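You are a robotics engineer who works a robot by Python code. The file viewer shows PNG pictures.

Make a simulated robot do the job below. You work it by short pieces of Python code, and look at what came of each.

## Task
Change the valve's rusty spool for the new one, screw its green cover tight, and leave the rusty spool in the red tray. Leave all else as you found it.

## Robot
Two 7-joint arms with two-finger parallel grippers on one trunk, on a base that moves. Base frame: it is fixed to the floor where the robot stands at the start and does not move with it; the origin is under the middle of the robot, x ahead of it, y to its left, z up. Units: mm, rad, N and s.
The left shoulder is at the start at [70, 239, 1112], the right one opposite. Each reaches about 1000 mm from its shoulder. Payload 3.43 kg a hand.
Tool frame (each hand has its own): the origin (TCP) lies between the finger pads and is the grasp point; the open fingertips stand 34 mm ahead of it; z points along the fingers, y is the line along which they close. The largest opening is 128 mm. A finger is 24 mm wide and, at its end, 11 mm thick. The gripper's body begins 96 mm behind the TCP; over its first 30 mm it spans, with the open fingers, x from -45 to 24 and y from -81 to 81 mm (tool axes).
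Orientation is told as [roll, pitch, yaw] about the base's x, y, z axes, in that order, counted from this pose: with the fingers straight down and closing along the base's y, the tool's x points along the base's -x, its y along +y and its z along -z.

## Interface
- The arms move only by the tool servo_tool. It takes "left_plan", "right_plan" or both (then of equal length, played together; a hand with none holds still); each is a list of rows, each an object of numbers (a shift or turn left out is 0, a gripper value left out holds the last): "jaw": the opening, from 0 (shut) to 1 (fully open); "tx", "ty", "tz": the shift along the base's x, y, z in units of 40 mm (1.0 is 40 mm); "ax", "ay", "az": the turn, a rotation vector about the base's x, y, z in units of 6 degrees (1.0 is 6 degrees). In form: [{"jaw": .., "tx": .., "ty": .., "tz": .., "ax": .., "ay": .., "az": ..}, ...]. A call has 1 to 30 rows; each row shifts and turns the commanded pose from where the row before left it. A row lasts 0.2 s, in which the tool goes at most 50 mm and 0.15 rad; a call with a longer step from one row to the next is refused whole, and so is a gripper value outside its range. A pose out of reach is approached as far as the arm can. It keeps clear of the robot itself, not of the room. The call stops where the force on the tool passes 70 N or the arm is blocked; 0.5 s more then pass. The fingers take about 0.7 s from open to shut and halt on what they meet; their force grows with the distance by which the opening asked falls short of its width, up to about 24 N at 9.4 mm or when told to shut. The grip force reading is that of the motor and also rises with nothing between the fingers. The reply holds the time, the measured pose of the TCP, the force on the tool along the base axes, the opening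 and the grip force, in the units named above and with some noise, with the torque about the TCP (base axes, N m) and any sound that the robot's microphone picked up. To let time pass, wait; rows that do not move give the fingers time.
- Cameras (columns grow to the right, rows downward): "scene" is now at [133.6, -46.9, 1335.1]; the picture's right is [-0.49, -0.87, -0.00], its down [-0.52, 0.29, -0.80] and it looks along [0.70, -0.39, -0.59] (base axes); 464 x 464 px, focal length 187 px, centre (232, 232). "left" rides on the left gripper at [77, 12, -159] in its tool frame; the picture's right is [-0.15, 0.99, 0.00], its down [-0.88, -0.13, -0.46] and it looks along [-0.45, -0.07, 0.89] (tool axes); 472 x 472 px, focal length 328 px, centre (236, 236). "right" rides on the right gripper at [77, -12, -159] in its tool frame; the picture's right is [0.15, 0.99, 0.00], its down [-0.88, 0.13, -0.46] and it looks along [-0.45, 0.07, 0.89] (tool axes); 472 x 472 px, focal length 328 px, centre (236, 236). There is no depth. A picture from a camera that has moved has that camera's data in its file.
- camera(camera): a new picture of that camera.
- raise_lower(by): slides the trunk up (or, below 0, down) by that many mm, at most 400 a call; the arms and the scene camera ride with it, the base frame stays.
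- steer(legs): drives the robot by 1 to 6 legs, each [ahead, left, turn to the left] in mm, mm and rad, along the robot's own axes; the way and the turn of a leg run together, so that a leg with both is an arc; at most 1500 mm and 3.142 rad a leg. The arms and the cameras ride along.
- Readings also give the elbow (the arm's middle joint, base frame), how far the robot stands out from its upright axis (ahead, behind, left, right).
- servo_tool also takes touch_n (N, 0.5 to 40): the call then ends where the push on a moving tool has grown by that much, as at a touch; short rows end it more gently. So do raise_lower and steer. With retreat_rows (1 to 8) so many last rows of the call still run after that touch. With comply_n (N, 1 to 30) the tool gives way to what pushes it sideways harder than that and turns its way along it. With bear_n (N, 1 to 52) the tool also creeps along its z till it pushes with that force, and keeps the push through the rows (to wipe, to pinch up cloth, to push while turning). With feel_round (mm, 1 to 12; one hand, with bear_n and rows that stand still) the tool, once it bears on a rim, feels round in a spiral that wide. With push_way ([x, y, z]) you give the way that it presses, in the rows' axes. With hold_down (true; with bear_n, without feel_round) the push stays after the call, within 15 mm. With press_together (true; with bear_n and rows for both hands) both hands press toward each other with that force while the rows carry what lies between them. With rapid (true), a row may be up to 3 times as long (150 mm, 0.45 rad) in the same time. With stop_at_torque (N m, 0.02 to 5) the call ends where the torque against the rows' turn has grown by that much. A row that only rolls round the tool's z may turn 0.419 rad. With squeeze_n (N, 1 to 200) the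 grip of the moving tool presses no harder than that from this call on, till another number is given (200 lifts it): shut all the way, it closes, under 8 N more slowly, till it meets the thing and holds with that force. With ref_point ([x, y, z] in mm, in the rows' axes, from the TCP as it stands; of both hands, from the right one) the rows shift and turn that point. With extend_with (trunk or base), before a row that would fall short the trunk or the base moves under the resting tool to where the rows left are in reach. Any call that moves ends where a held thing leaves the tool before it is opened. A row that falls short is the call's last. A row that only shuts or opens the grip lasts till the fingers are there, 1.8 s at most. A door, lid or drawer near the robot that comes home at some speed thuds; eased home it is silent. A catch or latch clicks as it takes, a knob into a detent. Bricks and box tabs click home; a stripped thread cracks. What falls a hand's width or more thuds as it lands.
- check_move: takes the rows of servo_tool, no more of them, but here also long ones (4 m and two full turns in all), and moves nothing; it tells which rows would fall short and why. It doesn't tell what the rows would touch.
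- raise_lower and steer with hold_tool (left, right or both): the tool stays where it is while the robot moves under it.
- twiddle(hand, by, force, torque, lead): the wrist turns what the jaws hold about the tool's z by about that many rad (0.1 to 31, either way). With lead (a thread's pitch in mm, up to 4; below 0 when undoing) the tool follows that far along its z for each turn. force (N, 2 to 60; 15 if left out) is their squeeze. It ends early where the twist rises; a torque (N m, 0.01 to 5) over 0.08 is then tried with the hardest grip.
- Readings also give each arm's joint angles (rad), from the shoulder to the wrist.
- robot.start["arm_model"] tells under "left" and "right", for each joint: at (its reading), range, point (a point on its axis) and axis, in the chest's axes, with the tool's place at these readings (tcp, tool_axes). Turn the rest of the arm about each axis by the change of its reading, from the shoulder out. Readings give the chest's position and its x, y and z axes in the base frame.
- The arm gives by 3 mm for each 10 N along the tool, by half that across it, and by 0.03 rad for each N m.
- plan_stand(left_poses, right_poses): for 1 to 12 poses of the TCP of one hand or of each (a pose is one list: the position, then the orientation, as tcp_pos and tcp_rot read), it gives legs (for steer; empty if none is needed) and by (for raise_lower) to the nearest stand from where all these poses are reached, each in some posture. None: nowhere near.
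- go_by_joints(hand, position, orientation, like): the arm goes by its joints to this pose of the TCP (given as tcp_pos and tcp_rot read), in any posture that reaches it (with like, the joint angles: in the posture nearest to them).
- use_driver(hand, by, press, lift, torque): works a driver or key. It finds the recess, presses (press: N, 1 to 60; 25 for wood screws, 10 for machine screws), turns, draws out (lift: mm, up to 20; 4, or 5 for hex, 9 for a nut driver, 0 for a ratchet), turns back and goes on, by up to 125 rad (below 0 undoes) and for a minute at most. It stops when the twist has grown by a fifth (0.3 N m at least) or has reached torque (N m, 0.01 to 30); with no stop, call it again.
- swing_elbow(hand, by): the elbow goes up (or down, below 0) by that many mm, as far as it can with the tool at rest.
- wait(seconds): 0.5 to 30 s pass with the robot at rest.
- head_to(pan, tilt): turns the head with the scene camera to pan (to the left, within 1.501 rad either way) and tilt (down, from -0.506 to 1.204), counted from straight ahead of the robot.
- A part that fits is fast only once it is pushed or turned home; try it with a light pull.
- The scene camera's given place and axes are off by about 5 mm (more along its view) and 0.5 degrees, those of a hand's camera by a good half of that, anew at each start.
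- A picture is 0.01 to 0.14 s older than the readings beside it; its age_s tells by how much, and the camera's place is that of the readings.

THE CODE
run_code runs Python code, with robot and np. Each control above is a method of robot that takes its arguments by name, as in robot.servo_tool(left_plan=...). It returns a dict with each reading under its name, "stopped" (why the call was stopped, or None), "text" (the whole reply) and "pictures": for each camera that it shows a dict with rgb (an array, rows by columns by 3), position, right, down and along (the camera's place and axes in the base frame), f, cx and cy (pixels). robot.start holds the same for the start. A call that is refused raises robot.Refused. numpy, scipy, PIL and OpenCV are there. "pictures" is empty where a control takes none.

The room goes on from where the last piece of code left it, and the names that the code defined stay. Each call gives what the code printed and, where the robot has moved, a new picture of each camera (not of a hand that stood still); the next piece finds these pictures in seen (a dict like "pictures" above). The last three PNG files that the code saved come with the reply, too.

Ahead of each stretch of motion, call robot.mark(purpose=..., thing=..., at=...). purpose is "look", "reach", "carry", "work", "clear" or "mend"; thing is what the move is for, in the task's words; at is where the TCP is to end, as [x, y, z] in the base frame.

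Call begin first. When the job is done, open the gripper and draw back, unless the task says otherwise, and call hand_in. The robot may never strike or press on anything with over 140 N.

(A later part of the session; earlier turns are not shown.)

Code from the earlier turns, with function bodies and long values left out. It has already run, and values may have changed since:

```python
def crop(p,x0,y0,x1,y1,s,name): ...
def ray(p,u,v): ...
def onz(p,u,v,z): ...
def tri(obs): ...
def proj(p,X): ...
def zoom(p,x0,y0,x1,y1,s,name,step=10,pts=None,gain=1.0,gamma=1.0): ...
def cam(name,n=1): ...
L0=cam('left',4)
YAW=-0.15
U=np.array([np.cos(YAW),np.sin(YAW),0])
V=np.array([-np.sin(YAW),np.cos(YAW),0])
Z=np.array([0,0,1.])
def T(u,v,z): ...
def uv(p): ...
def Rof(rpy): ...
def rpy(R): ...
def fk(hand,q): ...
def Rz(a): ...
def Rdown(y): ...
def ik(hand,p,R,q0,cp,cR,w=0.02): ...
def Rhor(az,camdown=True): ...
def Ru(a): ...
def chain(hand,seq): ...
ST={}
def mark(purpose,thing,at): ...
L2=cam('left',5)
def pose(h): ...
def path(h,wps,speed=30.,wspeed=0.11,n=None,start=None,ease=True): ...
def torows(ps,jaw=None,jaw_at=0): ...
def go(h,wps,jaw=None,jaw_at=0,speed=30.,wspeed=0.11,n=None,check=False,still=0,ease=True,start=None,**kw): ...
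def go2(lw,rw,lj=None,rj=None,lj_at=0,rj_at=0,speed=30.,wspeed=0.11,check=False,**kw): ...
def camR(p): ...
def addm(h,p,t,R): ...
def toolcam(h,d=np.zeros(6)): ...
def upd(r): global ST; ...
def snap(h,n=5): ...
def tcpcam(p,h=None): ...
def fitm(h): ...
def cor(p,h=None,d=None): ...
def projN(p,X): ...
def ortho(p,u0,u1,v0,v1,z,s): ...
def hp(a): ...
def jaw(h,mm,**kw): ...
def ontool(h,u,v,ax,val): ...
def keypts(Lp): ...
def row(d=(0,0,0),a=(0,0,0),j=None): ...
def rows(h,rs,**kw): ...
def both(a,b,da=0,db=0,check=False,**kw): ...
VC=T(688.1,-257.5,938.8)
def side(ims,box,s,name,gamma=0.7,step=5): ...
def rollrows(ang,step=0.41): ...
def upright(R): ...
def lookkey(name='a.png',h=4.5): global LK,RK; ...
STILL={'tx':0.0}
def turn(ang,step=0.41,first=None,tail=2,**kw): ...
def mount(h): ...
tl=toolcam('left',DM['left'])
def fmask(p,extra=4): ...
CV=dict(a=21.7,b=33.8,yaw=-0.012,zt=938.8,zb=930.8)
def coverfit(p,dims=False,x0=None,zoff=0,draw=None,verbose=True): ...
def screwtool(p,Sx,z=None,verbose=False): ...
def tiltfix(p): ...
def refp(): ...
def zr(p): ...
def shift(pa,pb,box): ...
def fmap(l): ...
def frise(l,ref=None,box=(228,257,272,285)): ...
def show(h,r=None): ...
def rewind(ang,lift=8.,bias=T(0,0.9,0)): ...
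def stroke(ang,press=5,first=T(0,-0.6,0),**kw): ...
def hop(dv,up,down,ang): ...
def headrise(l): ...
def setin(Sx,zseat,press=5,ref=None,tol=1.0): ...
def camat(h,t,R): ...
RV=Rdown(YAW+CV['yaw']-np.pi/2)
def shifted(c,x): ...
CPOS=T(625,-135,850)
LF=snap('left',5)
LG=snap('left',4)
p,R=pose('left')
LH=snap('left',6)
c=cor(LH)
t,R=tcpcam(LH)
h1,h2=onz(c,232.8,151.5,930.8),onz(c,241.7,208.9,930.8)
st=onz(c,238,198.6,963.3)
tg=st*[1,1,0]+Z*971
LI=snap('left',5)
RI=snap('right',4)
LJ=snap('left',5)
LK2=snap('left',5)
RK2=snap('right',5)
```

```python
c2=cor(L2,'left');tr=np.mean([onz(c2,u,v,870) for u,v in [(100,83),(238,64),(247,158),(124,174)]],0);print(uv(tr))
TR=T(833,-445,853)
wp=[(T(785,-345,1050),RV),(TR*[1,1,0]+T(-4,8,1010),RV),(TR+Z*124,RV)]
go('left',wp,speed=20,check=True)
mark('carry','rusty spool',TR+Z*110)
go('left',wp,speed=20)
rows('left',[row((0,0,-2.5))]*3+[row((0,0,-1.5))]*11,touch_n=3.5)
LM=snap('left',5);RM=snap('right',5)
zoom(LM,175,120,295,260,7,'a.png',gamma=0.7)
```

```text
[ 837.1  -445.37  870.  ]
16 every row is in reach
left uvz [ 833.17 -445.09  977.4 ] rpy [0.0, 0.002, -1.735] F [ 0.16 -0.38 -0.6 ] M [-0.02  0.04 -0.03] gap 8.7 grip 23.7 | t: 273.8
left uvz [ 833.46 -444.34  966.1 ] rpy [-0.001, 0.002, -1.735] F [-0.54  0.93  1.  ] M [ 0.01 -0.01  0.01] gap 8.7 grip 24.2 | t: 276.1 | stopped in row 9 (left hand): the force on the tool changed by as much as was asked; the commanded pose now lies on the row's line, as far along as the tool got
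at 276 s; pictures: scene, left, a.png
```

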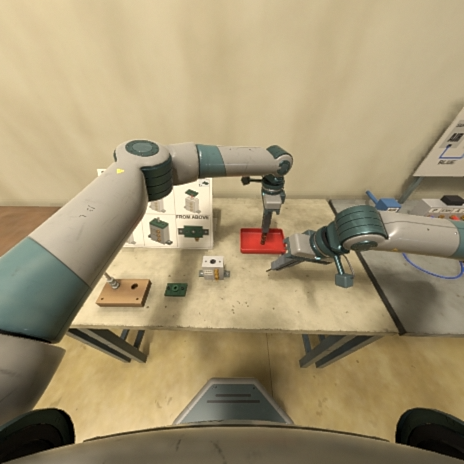

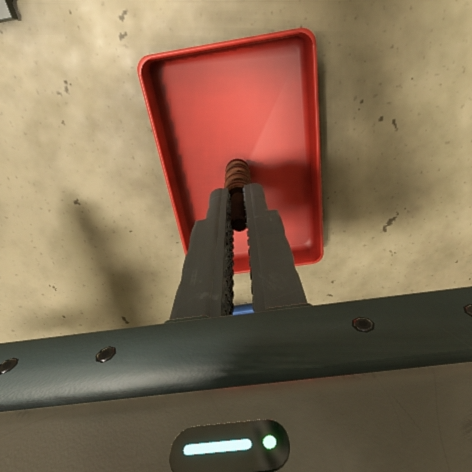

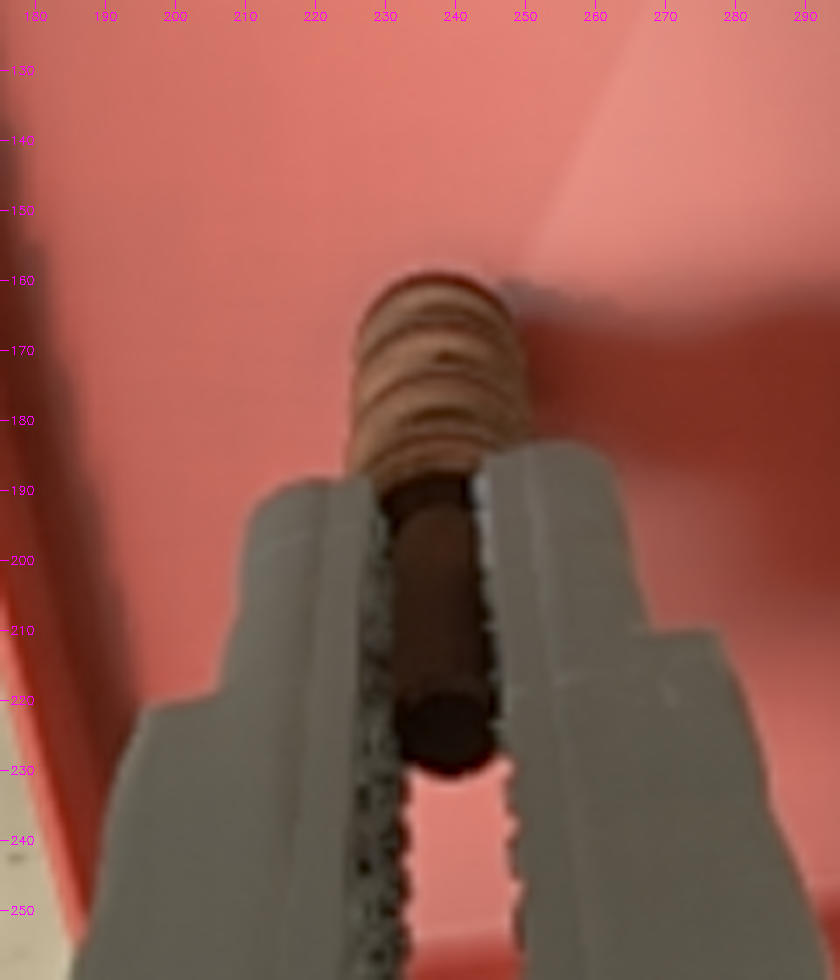

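```python
mark('clear','rusty spool',TR+Z*160)
rows('left',[row(j=13),row(j=18),row(j=26),STILL])
LN=snap('left',4)
zoom(LN,175,120,295,260,7,'a.png',gamma=0.7)
c0=dict(L0);c0['hand']='left';c0=cor(c0)
for z in (955,958,961): print(uv(onz(c0,240.5,108.3,z)))
print(uv(onz(c0,239.3,98,876)))
```

```text
left uvz [ 833.54 -444.22  965.8 ] rpy [-0.004, -0.005, -1.735] F [ 0.82 -0.08  0.3 ] M [-0.02 -0.05  0.01] gap 26.1 grip 0.1 | t: 277.2
[622.22  57.26 955.  ]
[621.91  57.22 958.  ]
[621.6   57.18 961.  ]
[620.99  57.09 876.  ]
at 277 s; pictures: scene, left, a.png
```

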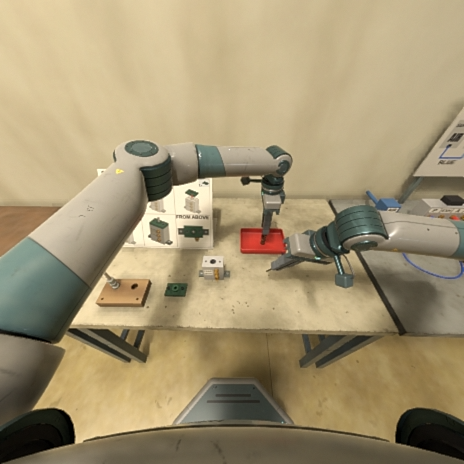

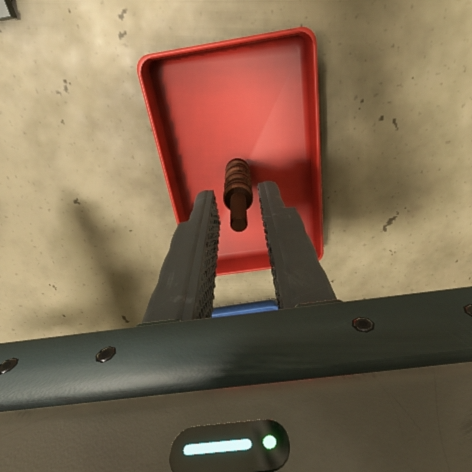

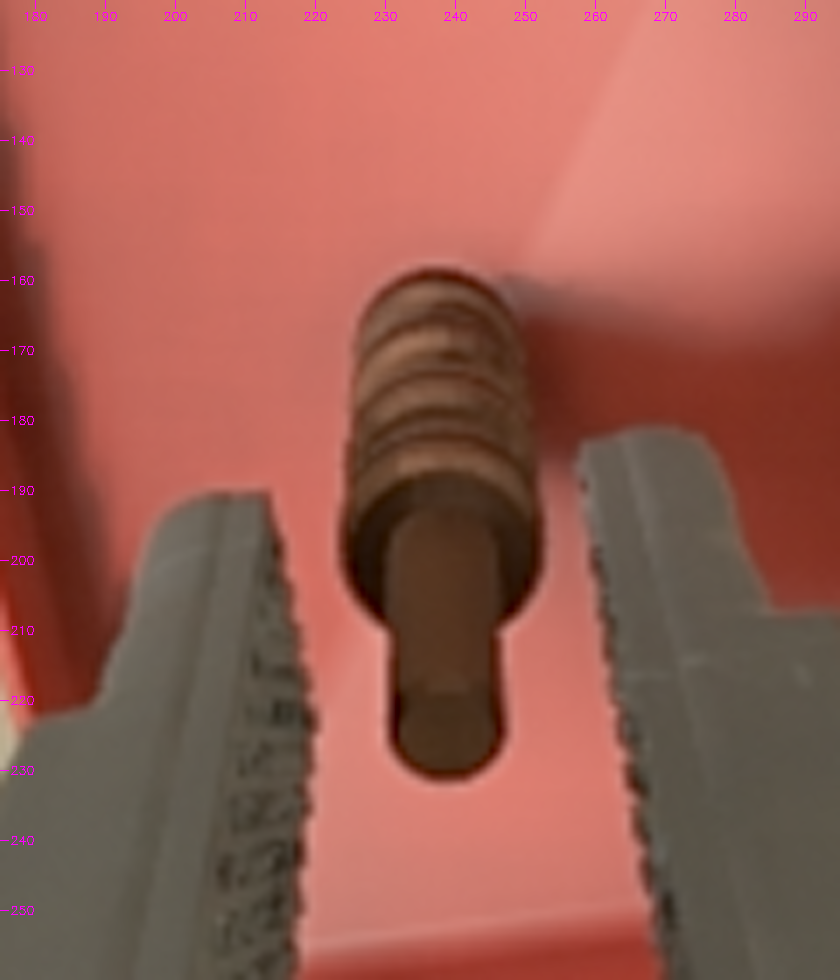

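```python
p,R=pose('left');NS=T(621.5,57,959)
wp=[(p+Z*45,RV),(T(755,-320,1045),RV),(T(665,-150,1040),RV),(NS+Z*50,RV)]
go('left',wp,speed=32,check=True)
mark('reach','new spool',NS+Z*7)
go('left',wp,speed=32,still=1)
LO=snap('left',6);S6=cam('scene',6)
zoom(LO,175,120,295,260,7,'a.png',gamma=0.8)
zoom(S6,90,260,200,315,9,'b.png')
```

```text
21 every row is in reach
left uvz [ 622.42   59.99 1011.9 ] rpy [0.003, 0.004, -1.735] F [-0.13  0.18 -0.4 ] M [0.02 0.01 0.  ] gap 26.1 grip 0.1 | t: 282.6
at 283 s; pictures: scene, left, a.png, b.png
```

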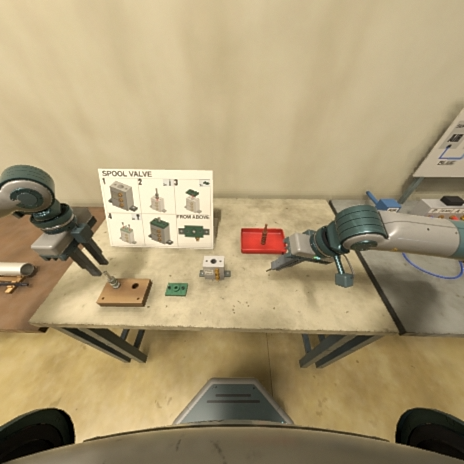

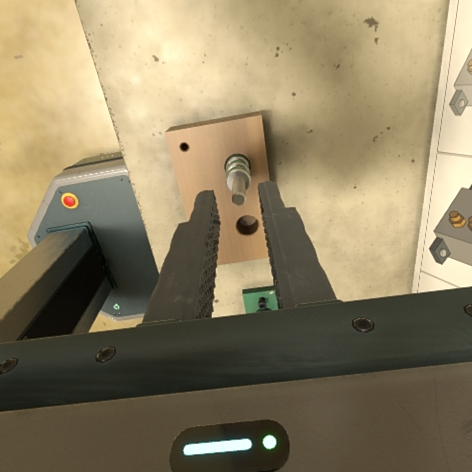

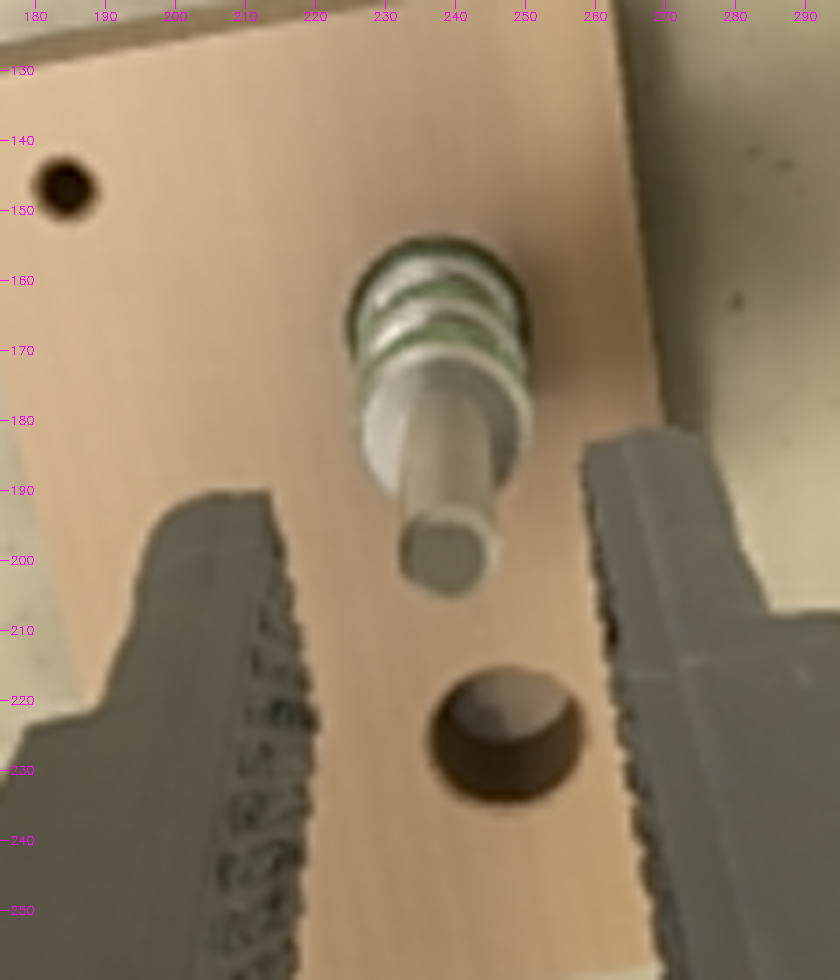

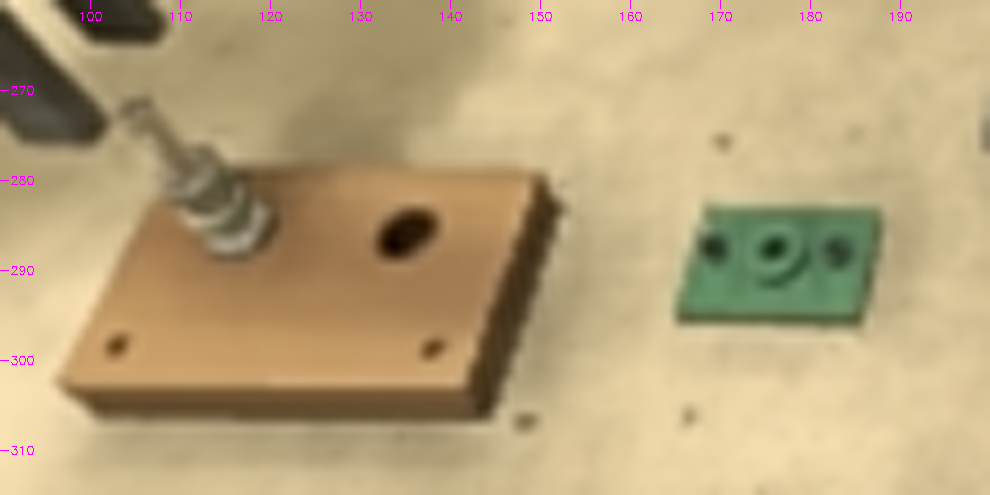

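```python
c=cor(LO);t,R=tcpcam(LO)
print(uv(t),[uv(x) for x in (tri([(c0,240.5,108.3),(c,239,198.8)])[0],tri([(c0,266.7,47.2),(c,184.3,146.9)])[0],tri([(c0,176.8,98.4),(c,247.3,225)])[0])])
for z in (957,960,963): print(uv(onz(c,239,198.8,z)),uv(onz(c,238.5,181.5,z-34)),uv(onz(c,237.7,165.8,z-82)))
st=onz(c,239,198.8,960)
tg=st*[1,1,0]+T(0.6,0,966.5)
go('left',[(tg+Z*15,RV),(tg,RV)],start=(t,R),speed=10,jaw=20,jaw_at=3,still=1)
LP1=snap('left',6)
side([LI,LP1],(200,150,280,245),7,'a.png',gamma=0.7,step=10)
print([proj(tl,(0,0,z)) for z in (6,8,40,42,88,112)])
```

```text
[ 620.87   60.22 1010.87] [array([621.43,  57.34, 959.25]), array([577.77,  81.93, 875.8 ]), array([621.25,  -3.74, 872.24])]
[620.97  56.66 957.  ] [621.2   58.15 923.  ] [620.86  57.75 875.  ]
[621.12  57.77 960.  ] [621.32  59.09 926.  ] [620.97  58.54 878.  ]
[621.26  58.88 963.  ] [621.44  60.03 929.  ] [621.07  59.33 881.  ]
left uvz [622.6   55.46 964.3 ] rpy [-0.001, -0.001, -1.734] F [-0.07 -0.21  0.4 ] M [-0.01 -0.01  0.01] gap 20.2 grip 0.1 | t: 284.5
[array([238.78, 223.43]), array([238.76, 221.9 ]), array([238.47, 200.93]), array([238.45, 199.81]), array([238.15, 178.32]), array([238.03, 169.64])]
at 284 s; pictures: scene, left, a.png
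```

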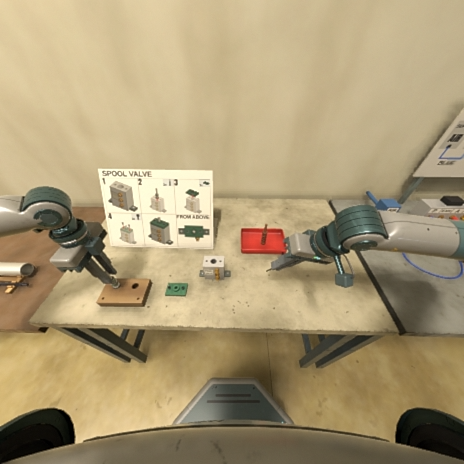

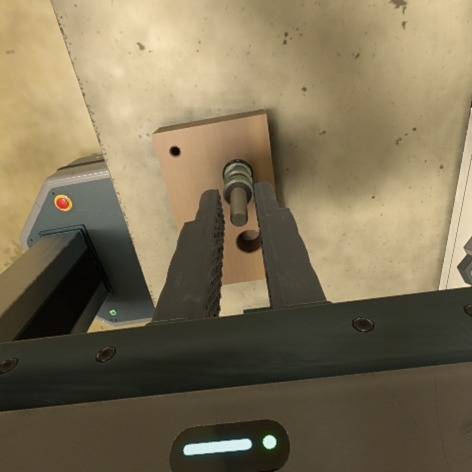

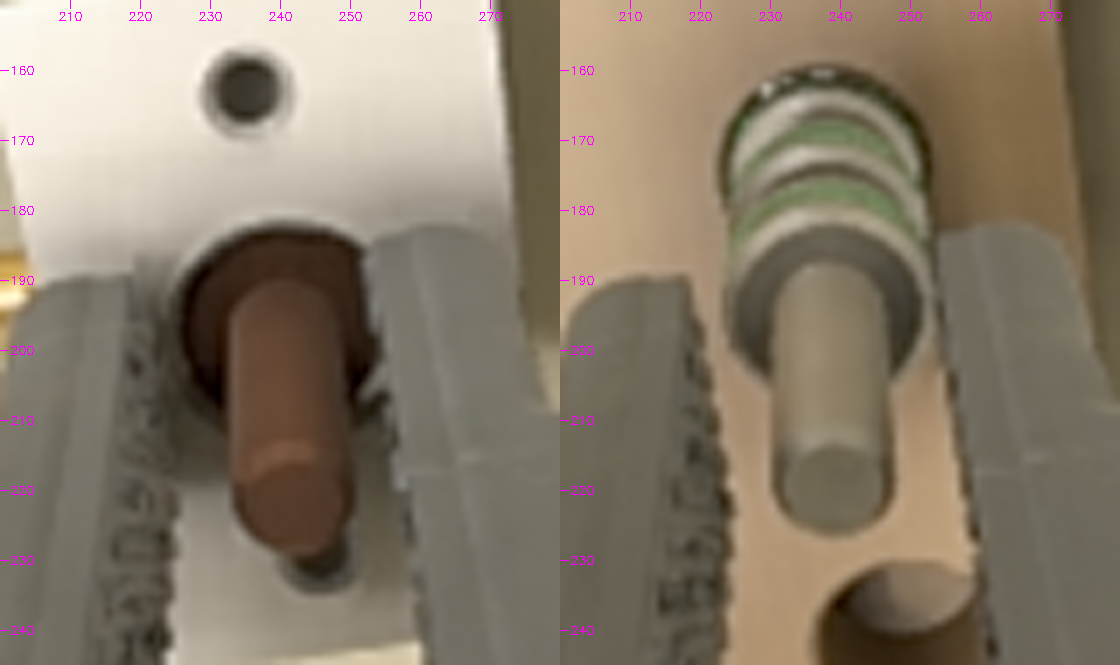

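```python
rows('left',[row(T(0,1.5,0.5)),STILL,{'jaw':0.0}])
LQ=snap('left',4)
mark('carry','new spool',VC+Z*31)
rows('left',[row((0,0,3))]+[row((0,0,5))]*5,touch_n=8)
if not ST['stopped']:
    p,R=pose('left')
    go('left',[(p+T(0,-2,30),RV),(T(645,-60,1062),RV),(T(680,-215,1066),RV),(T(687.8,-257.3,1053),RV)],speed=26,still=1)
LR=snap('left',6);RR1=snap('right',6)
side([LK2,LR],(195,115,275,240),7,'a.png',gamma=0.8,step=10)
side([RK2,RR1],(365,190,440,265),8,'b.png',gamma=0.8,step=10)
```

```text
left uvz [622.97  55.72 964.7 ] rpy [-0.001, -0.001, -1.734] F [0.58 0.19 0.3 ] M [-0.03  0.03 -0.02] gap 8.8 grip 23.7 | t: 285.7
left uvz [622.85  55.8  994.2 ] rpy [-0.001, -0.001, -1.734] F [ 0.51 -0.02 -0.1 ] M [ 0.01 -0.01  0.04] gap 8.8 grip 23.5 | t: 287.4
left uvz [ 685.28 -258.19 1053.  ] rpy [-0.001, -0.001, -1.734] F [0.46 0.27 0.7 ] M [-0.01  0.02  0.02] gap 8.8 grip 24.3 | t: 291.7
at 292 s; pictures: scene, left, a.png, b.png
```

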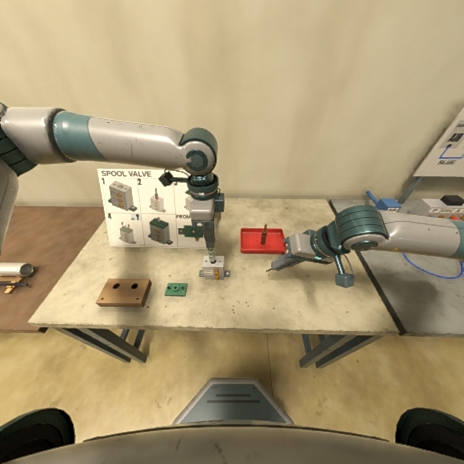

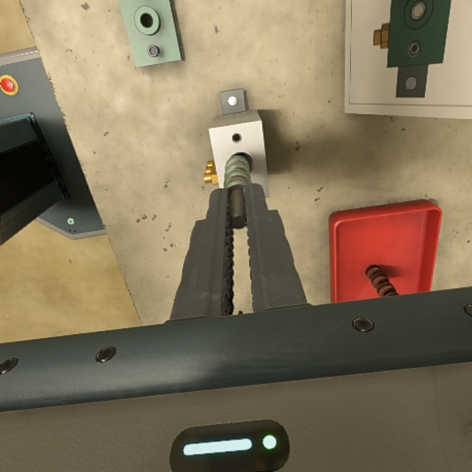

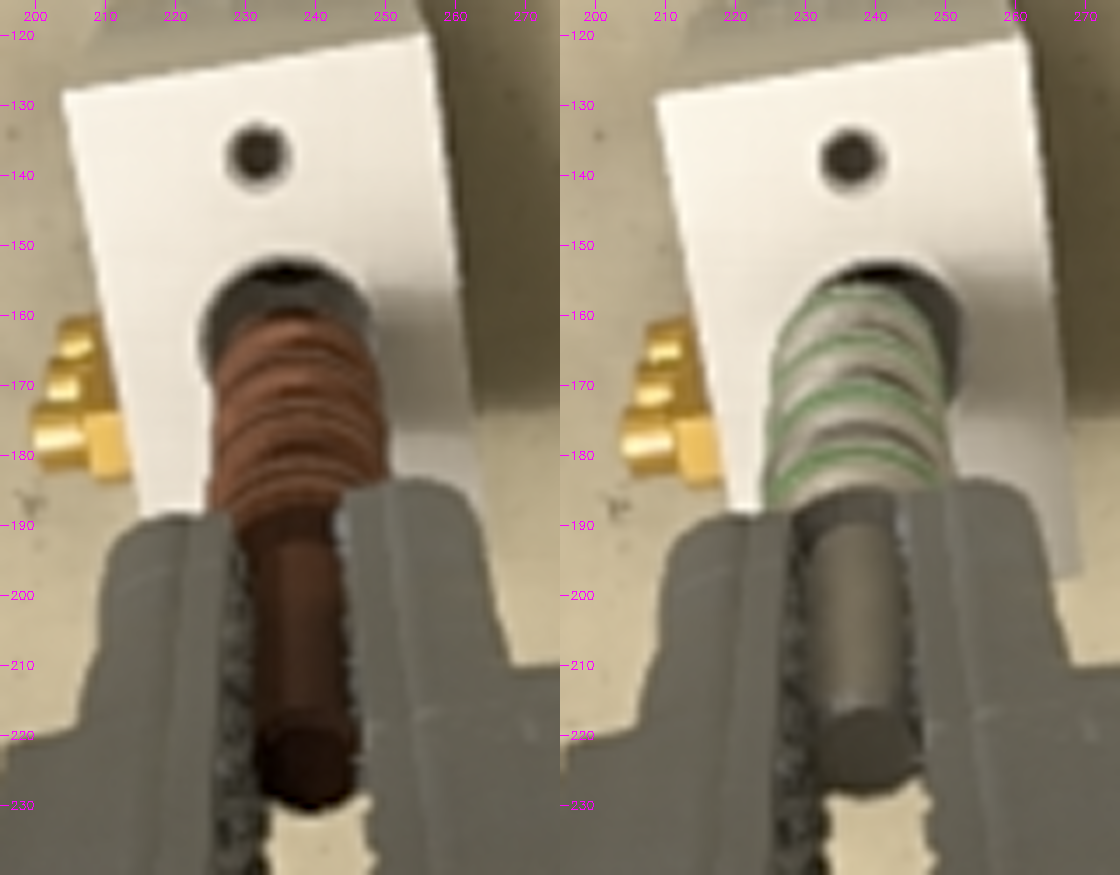

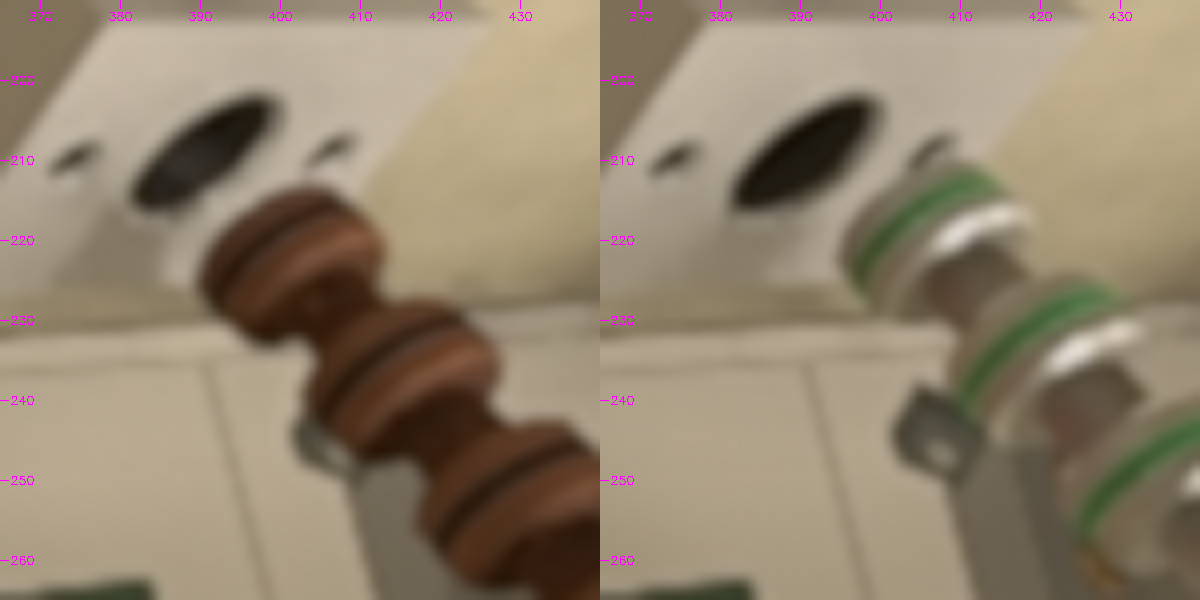

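```python
BORE=T(688.1,-257.5,930.8);HL_=T(688.4,-234.9,930.8)
def circ(C,r,n=24): a=np.linspace(0,2*np.pi,n,endpoint=False);return C+np.outer(np.cos(a),U)*r+np.outer(np.sin(a),V)*r
def reg(p,px,X):
    c=cor(p);d=onz(c,*px,X[2])-X;c['position']=c['position']-d;return c
cl=reg(LR,(236.5,137.9),HL_);cr=reg(RR1,(391,209.2),BORE)
ring,e=tri([(cl,237.4,168),(cr,405.7,220)]);print('ring1',uv(ring-BORE),e)
t,R=tcpcam(LR);t2=t+cl['position']-cor(LR)['position'];print('tcp',uv(t2-BORE),rpy(R)*1000,'ring in tool',R.T@(ring-t2),'top',ontool('left',238.3,221.8,2,6))
zoom(LR,215,125,265,200,12,'a.png',gamma=0.8,step=5,pts=list(projN(cl,circ(ring,10)))+list(projN(cl,circ(BORE,11.3))))
zoom(RR1,370,190,472,290,10,'b.png',gamma=0.8,step=10,pts=list(projN(cr,circ(ring,10)))+list(projN(cr,circ(BORE,11.3)))+list(projN(cr,circ(ring+Z*60,10))))
```

```text
ring1 [-2.05  2.24 17.8 ] [0.2, 0.2]
tcp [ -2.03  -1.44 121.7 ] [   -2.29     0.63 -1733.92] ring in tool [  3.61   0.17 103.9 ] top [ 1.02 -0.12  6.  ]
at 292 s; pictures: a.png, b.png
```

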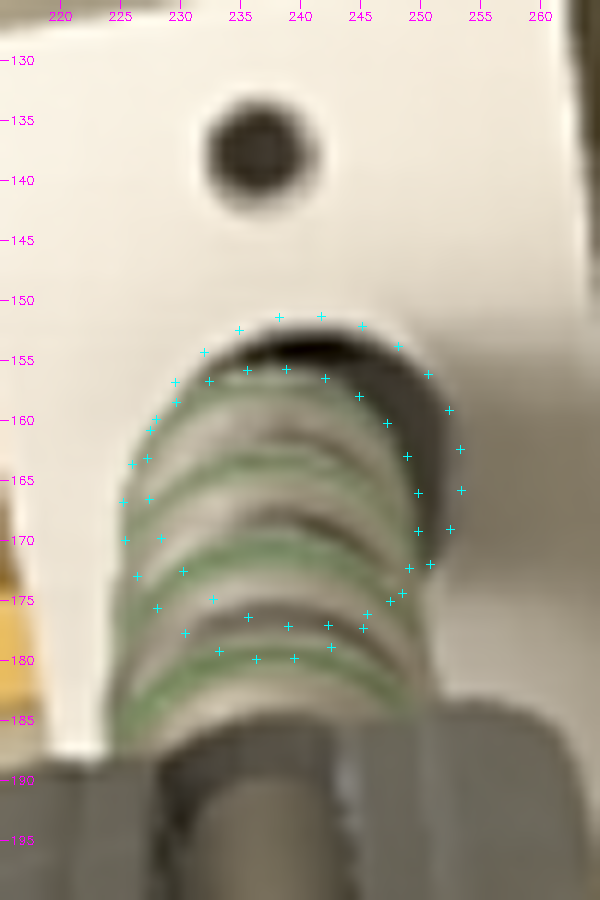

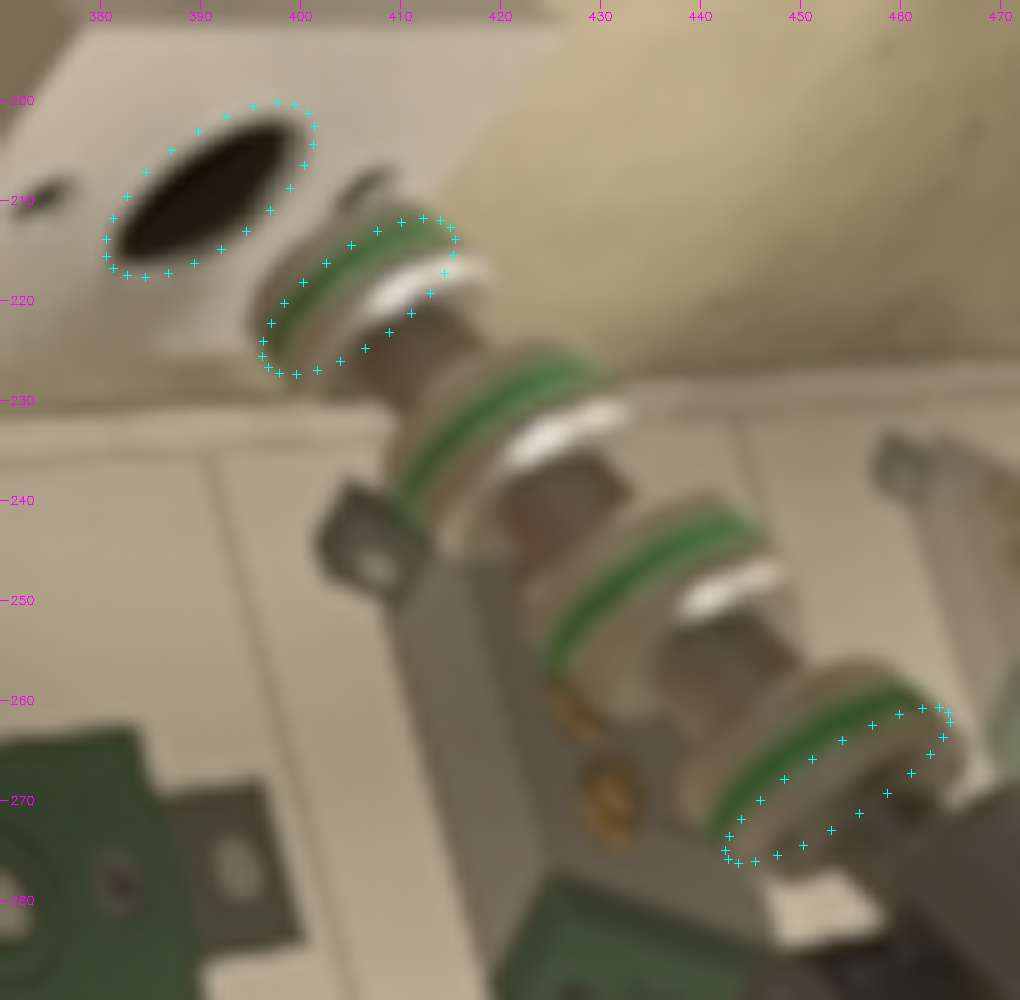

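```python
rows('left',[row(T(2.2,-1.9,-4),-0.01*U),row((0,0,-4)),STILL],ref_point=[0.,0.,-108.])
LR2=snap('left',6);RR2=snap('right',6)
def spoolmeas(Lp,Rp):
    s1=shift(LR,Lp,(228,130,246,146))[0];s2=shift(RR1,Rp,(408,222,452,266))[0];s3=shift(RR1,Rp,(350,165,400,200))[0]
    cl=reg(Lp,np.array((236.5,137.9))+s1,HL_);t,R=tcpcam(Lp);t2=t+cl['position']-cor(Lp)['position']
    rg=t2+R@np.array([3.4,0.1,103.9]);print(s1,s2,s3,'ring',uv(rg-BORE),rpy(R)*1000)
    cr=reg(Rp,np.array((391,209.2))+s3,BORE);ideal=BORE+Z*(rg[2]-BORE[2])
    zoom(Lp,215,125,265,200,12,'a.png',gamma=0.8,step=5,pts=list(projN(cl,circ(ideal,10))))
    zoom(Rp,365,185,455,275,10,'b.png',gamma=0.8,step=10,pts=list(projN(cr,circ(ideal,10)))+list(projN(cr,circ(ideal+Z*58.5,10))))
    return rg-BORE
e=spoolmeas(LR2,RR2)
```

```text
left uvz [ 687.16 -257.91 1044.2 ] rpy [-0.004, -0.009, -1.736] F [-0.15 -0.33 -1.3 ] M [ 0.04 -0.   -0.02] gap 8.8 grip 23.8 | t: 292.5
[-4.  0.] [ 5.6 11.4] [ 0.2 -0.2] ring [ 0.71 -0.09  8.91] [   -2.07    -8.88 -1735.62]
at 293 s; pictures: scene, left, a.png, b.png
```

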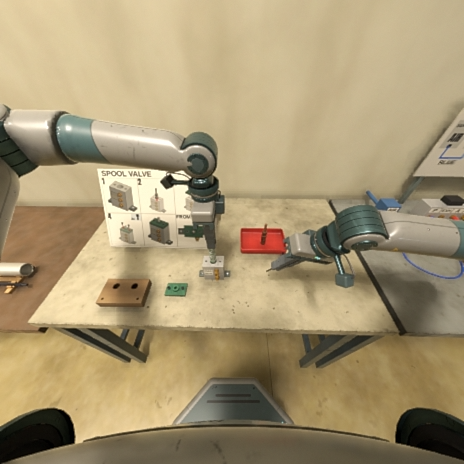

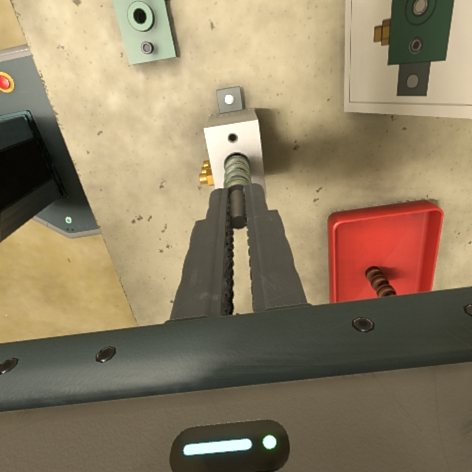

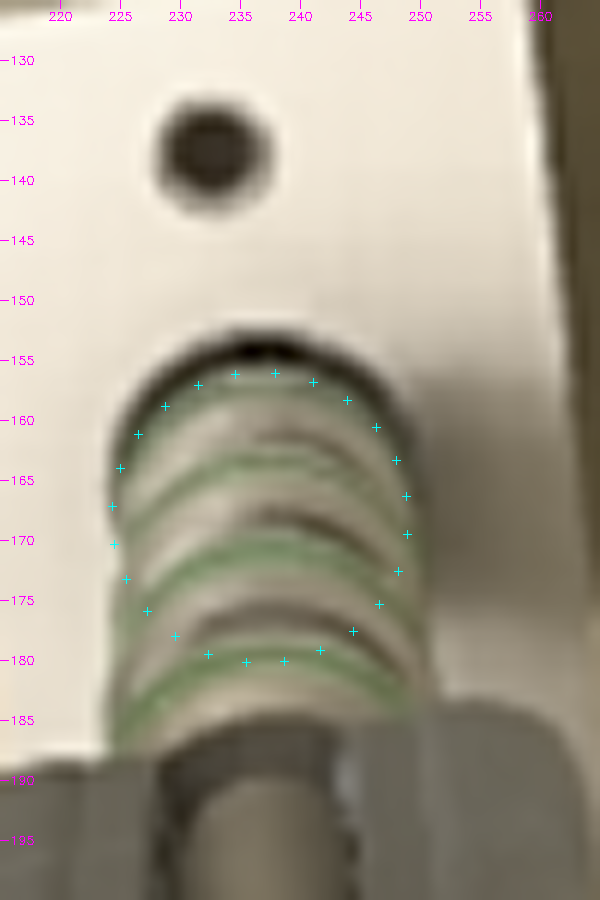

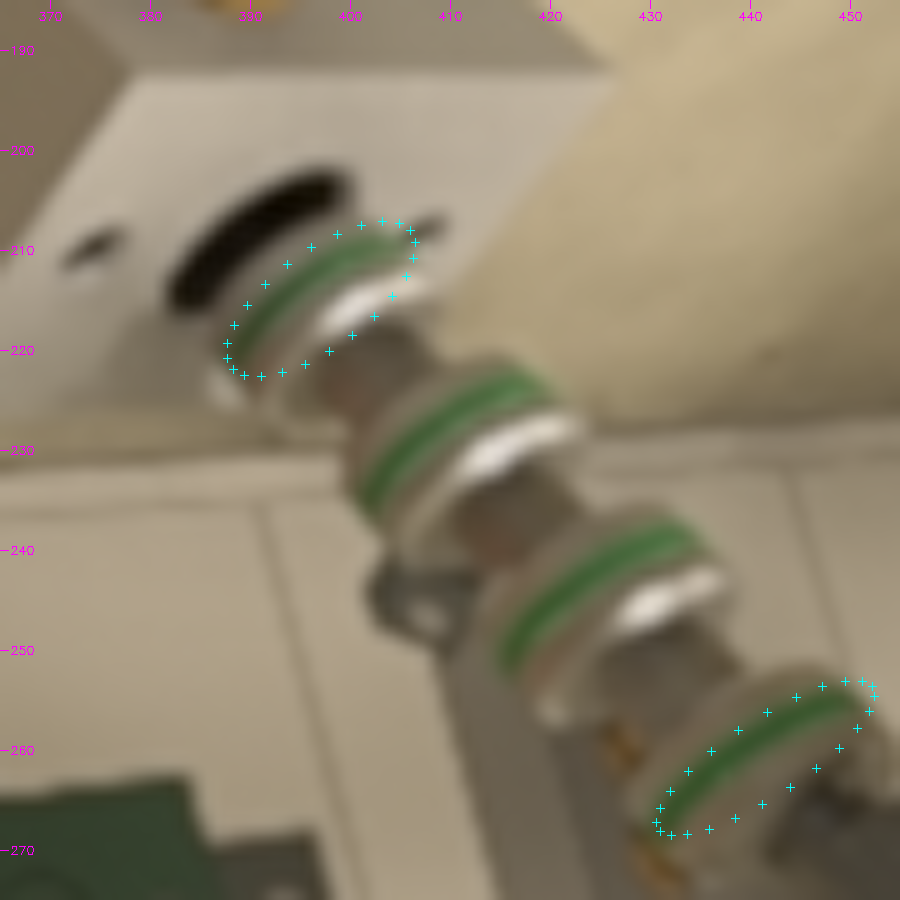

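```python
rows('left',[row(T(-0.5,0,-2))]+[row((0,0,-2))]*5+[row((0,0,-3))]*4+[STILL]*2,touch_n=5)
for i in range(2):
    F=np.array(ST['left_force'])
    if ST['stopped'] or np.linalg.norm(F[:2])>5: break
    d=np.r_[F[:2]*0.35,0] if np.linalg.norm(F[:2])>1.2 else np.zeros(3)
    rows('left',[row(d+[0,0,-3])]+[row((0,0,-3.5))]*5+[STILL]*2,touch_n=6)
LR3=snap('left',4);RR3=snap('right',4)
zoom(RR3,350,175,460,275,9,'b.png',gamma=0.8)
```

```text
left uvz [ 689.67 -259.15 1019.  ] rpy [-0.011, -0.01, -1.735] F [-1.92 -0.69  0.1 ] M [-0.08  0.22  0.  ] gap 8.8 grip 24.1 | t: 295.1
left uvz [ 688.46 -258.52 1000.7 ] rpy [-0.005, -0.006, -1.734] F [-1.6   1.88  0.2 ] M [0.06 0.1  0.01] gap 8.8 grip 23.9 | t: 296.9
left uvz [ 687.82 -258.92  980.  ] rpy [-0.004, -0.013, -1.735] F [-0.84 -2.45 -0.6 ] M [-0.12  0.02 -0.04] gap 8.8 grip 23.2 | t: 298.7
at 299 s; pictures: scene, left, b.png
```

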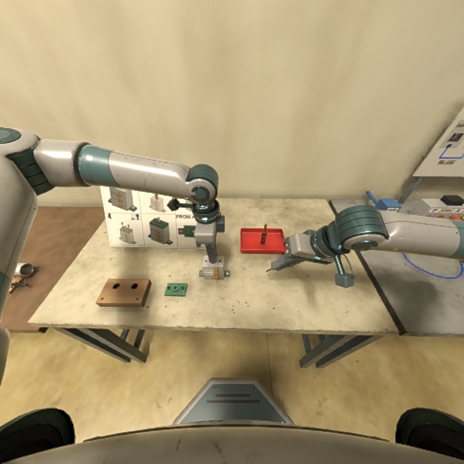

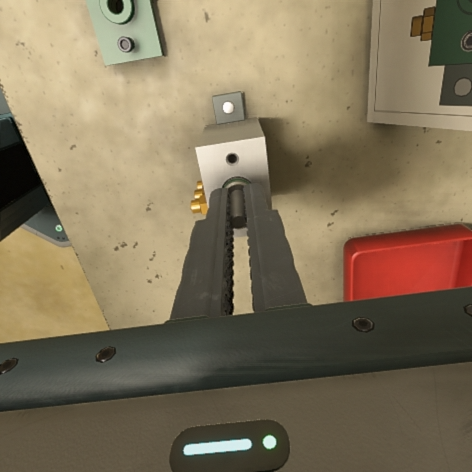

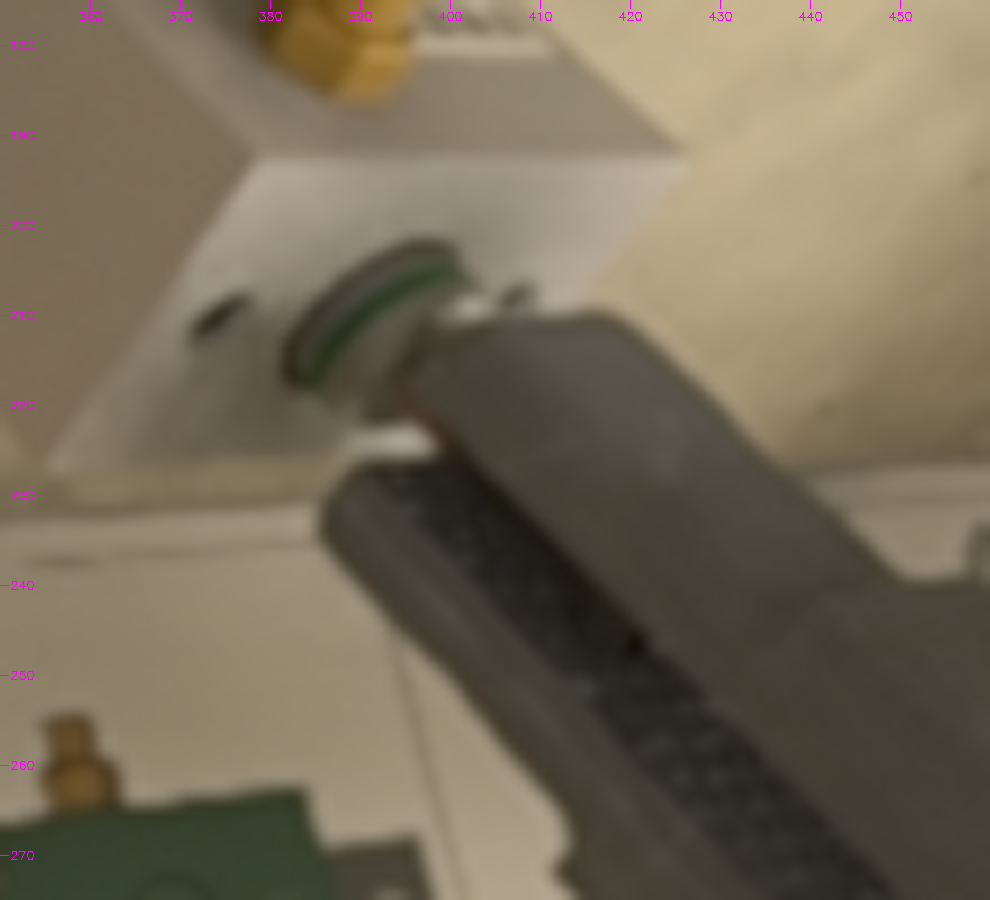

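```python
rows('left',[row(T(-0.2,-0.5,-2))]+[row((0,0,-2))]*3+[row((0,0,-1.3))]*6,touch_n=8)
if ST['left_tcp_pos'][2]<972:
    mark('clear','new spool',VC+Z*75)
    jaw('left',24)
LR4=snap('left',4);RR4=snap('right',4)
side([RI,RR4],(365,185,440,255),8,'b.png',gamma=0.7,step=10)
side([LI,LR4],(200,150,280,245),7,'a.png',gamma=0.7,step=10)
```

```text
left uvz [ 687.76 -259.23  967.8 ] rpy [-0.004, -0.011, -1.735] F [ 0.53 -0.83 -0.9 ] M [-0.07 -0.    0.03] gap 8.8 grip 23.8 | t: 301.5 | stopped in row 10 (left hand): the force on the tool changed by as much as was asked; the commanded pose now lies on the row's line, as far along as the tool got
left uvz [ 686.53 -257.8   967.5 ] rpy [-0.004, -0.011, -1.735] F [-0.67  0.4  -0.4 ] M [0.   0.   0.02] gap 24.0 grip 0.0 | t: 302.1
at 302 s; pictures: scene, left, b.png, a.png
```

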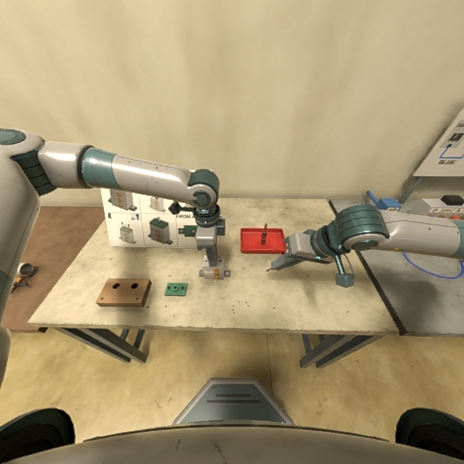

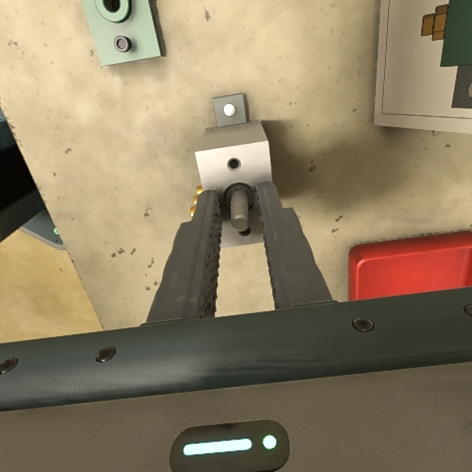

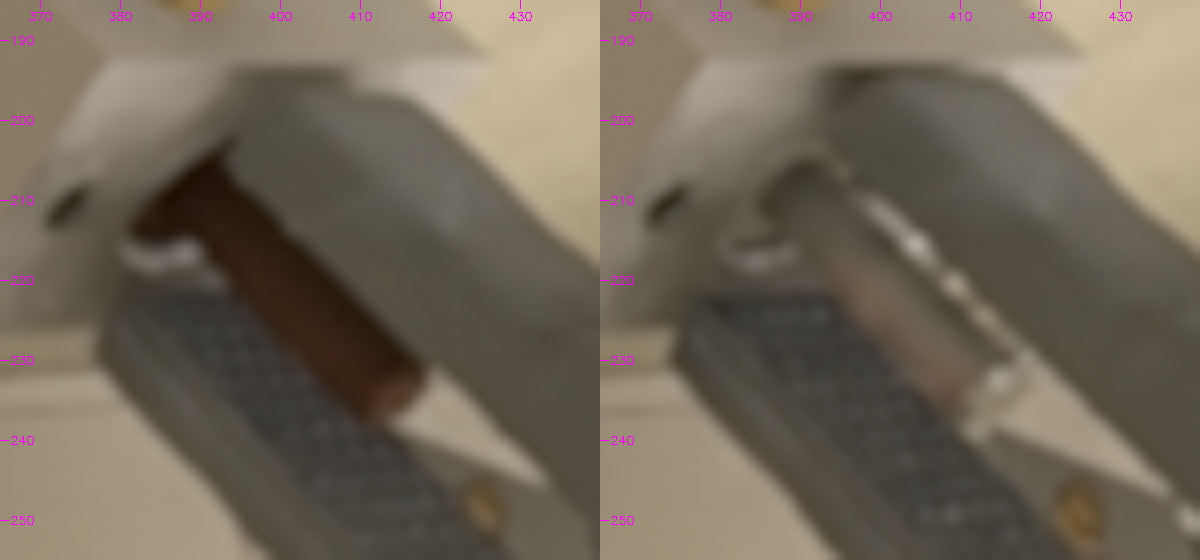

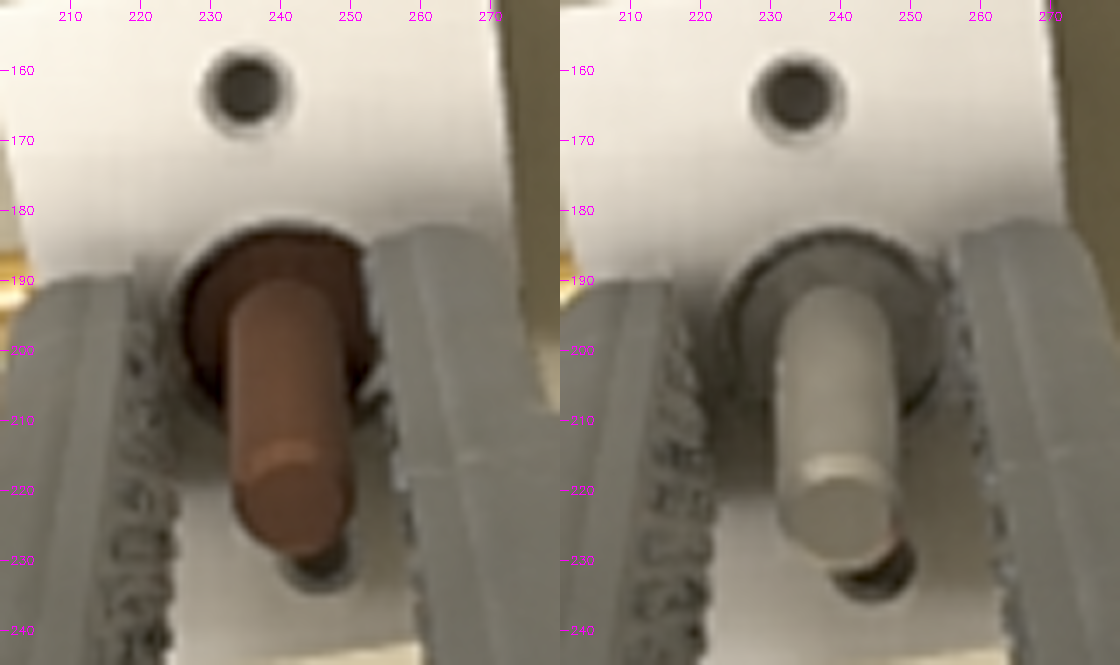

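```python
p,R=pose('left');CP=T(624.3,-133,885.4)
mark('reach','green cover',CP)
go('left',[(p+Z*42,RV),(T(655,-185,1005),RV),(CP+T(1,-3,70),RV),(CP+Z*24,RV)],speed=22,jaw=60,jaw_at=3,still=1)
LT=snap('left',5)
def coverhere(p,draw=None):
    x=coverfit(p,x0=[-65,124.5],zoff=858-938.8,draw=draw);t,R=tcpcam(p)
    C=VC*[1,1,0]+T(x[0],x[1],858);e=R.T@(C-t);dy=YAW+CV['yaw']+x[2]/100-np.pi/2-rpy(R)[2]
    print('cover in tool',e,'dyaw',round(dy,4),uv(t),rpy(R)*1000);return e,dy
e,dy=coverhere(LT,'a.png');coverhere(LF);coverhere(LG)
```

```text
left uvz [ 624.88 -130.89  910.3 ] rpy [0.004, -0.001, -1.733] F [-0.14 -0.43  0.5 ] M [0.01 0.   0.02] gap 59.9 grip 0.1 | t: 305.4
cover off [-64.86 123.29   0.64] n 186 rms 0.46
cover in tool [-1.48 -0.62 51.17] dyaw 0.005 [ 623.6  -132.86  909.17] [    5.4      2.38 -1734.35]
cover off [-64.56 124.03   0.26] n 118 rms 0.49
cover in tool [-0.25  0.07 27.71] dyaw 0.0016 [ 623.44 -133.25  885.71] [    1.24     1.18 -1734.83]
cover off [-64.73 125.14   0.53] n 180 rms 0.57
cover in tool [-0.55  0.89 26.05] dyaw 0.0048 [ 622.47 -131.82  884.05] [    0.61     0.78 -1735.35]
at 305 s; pictures: scene, left, a.png
```

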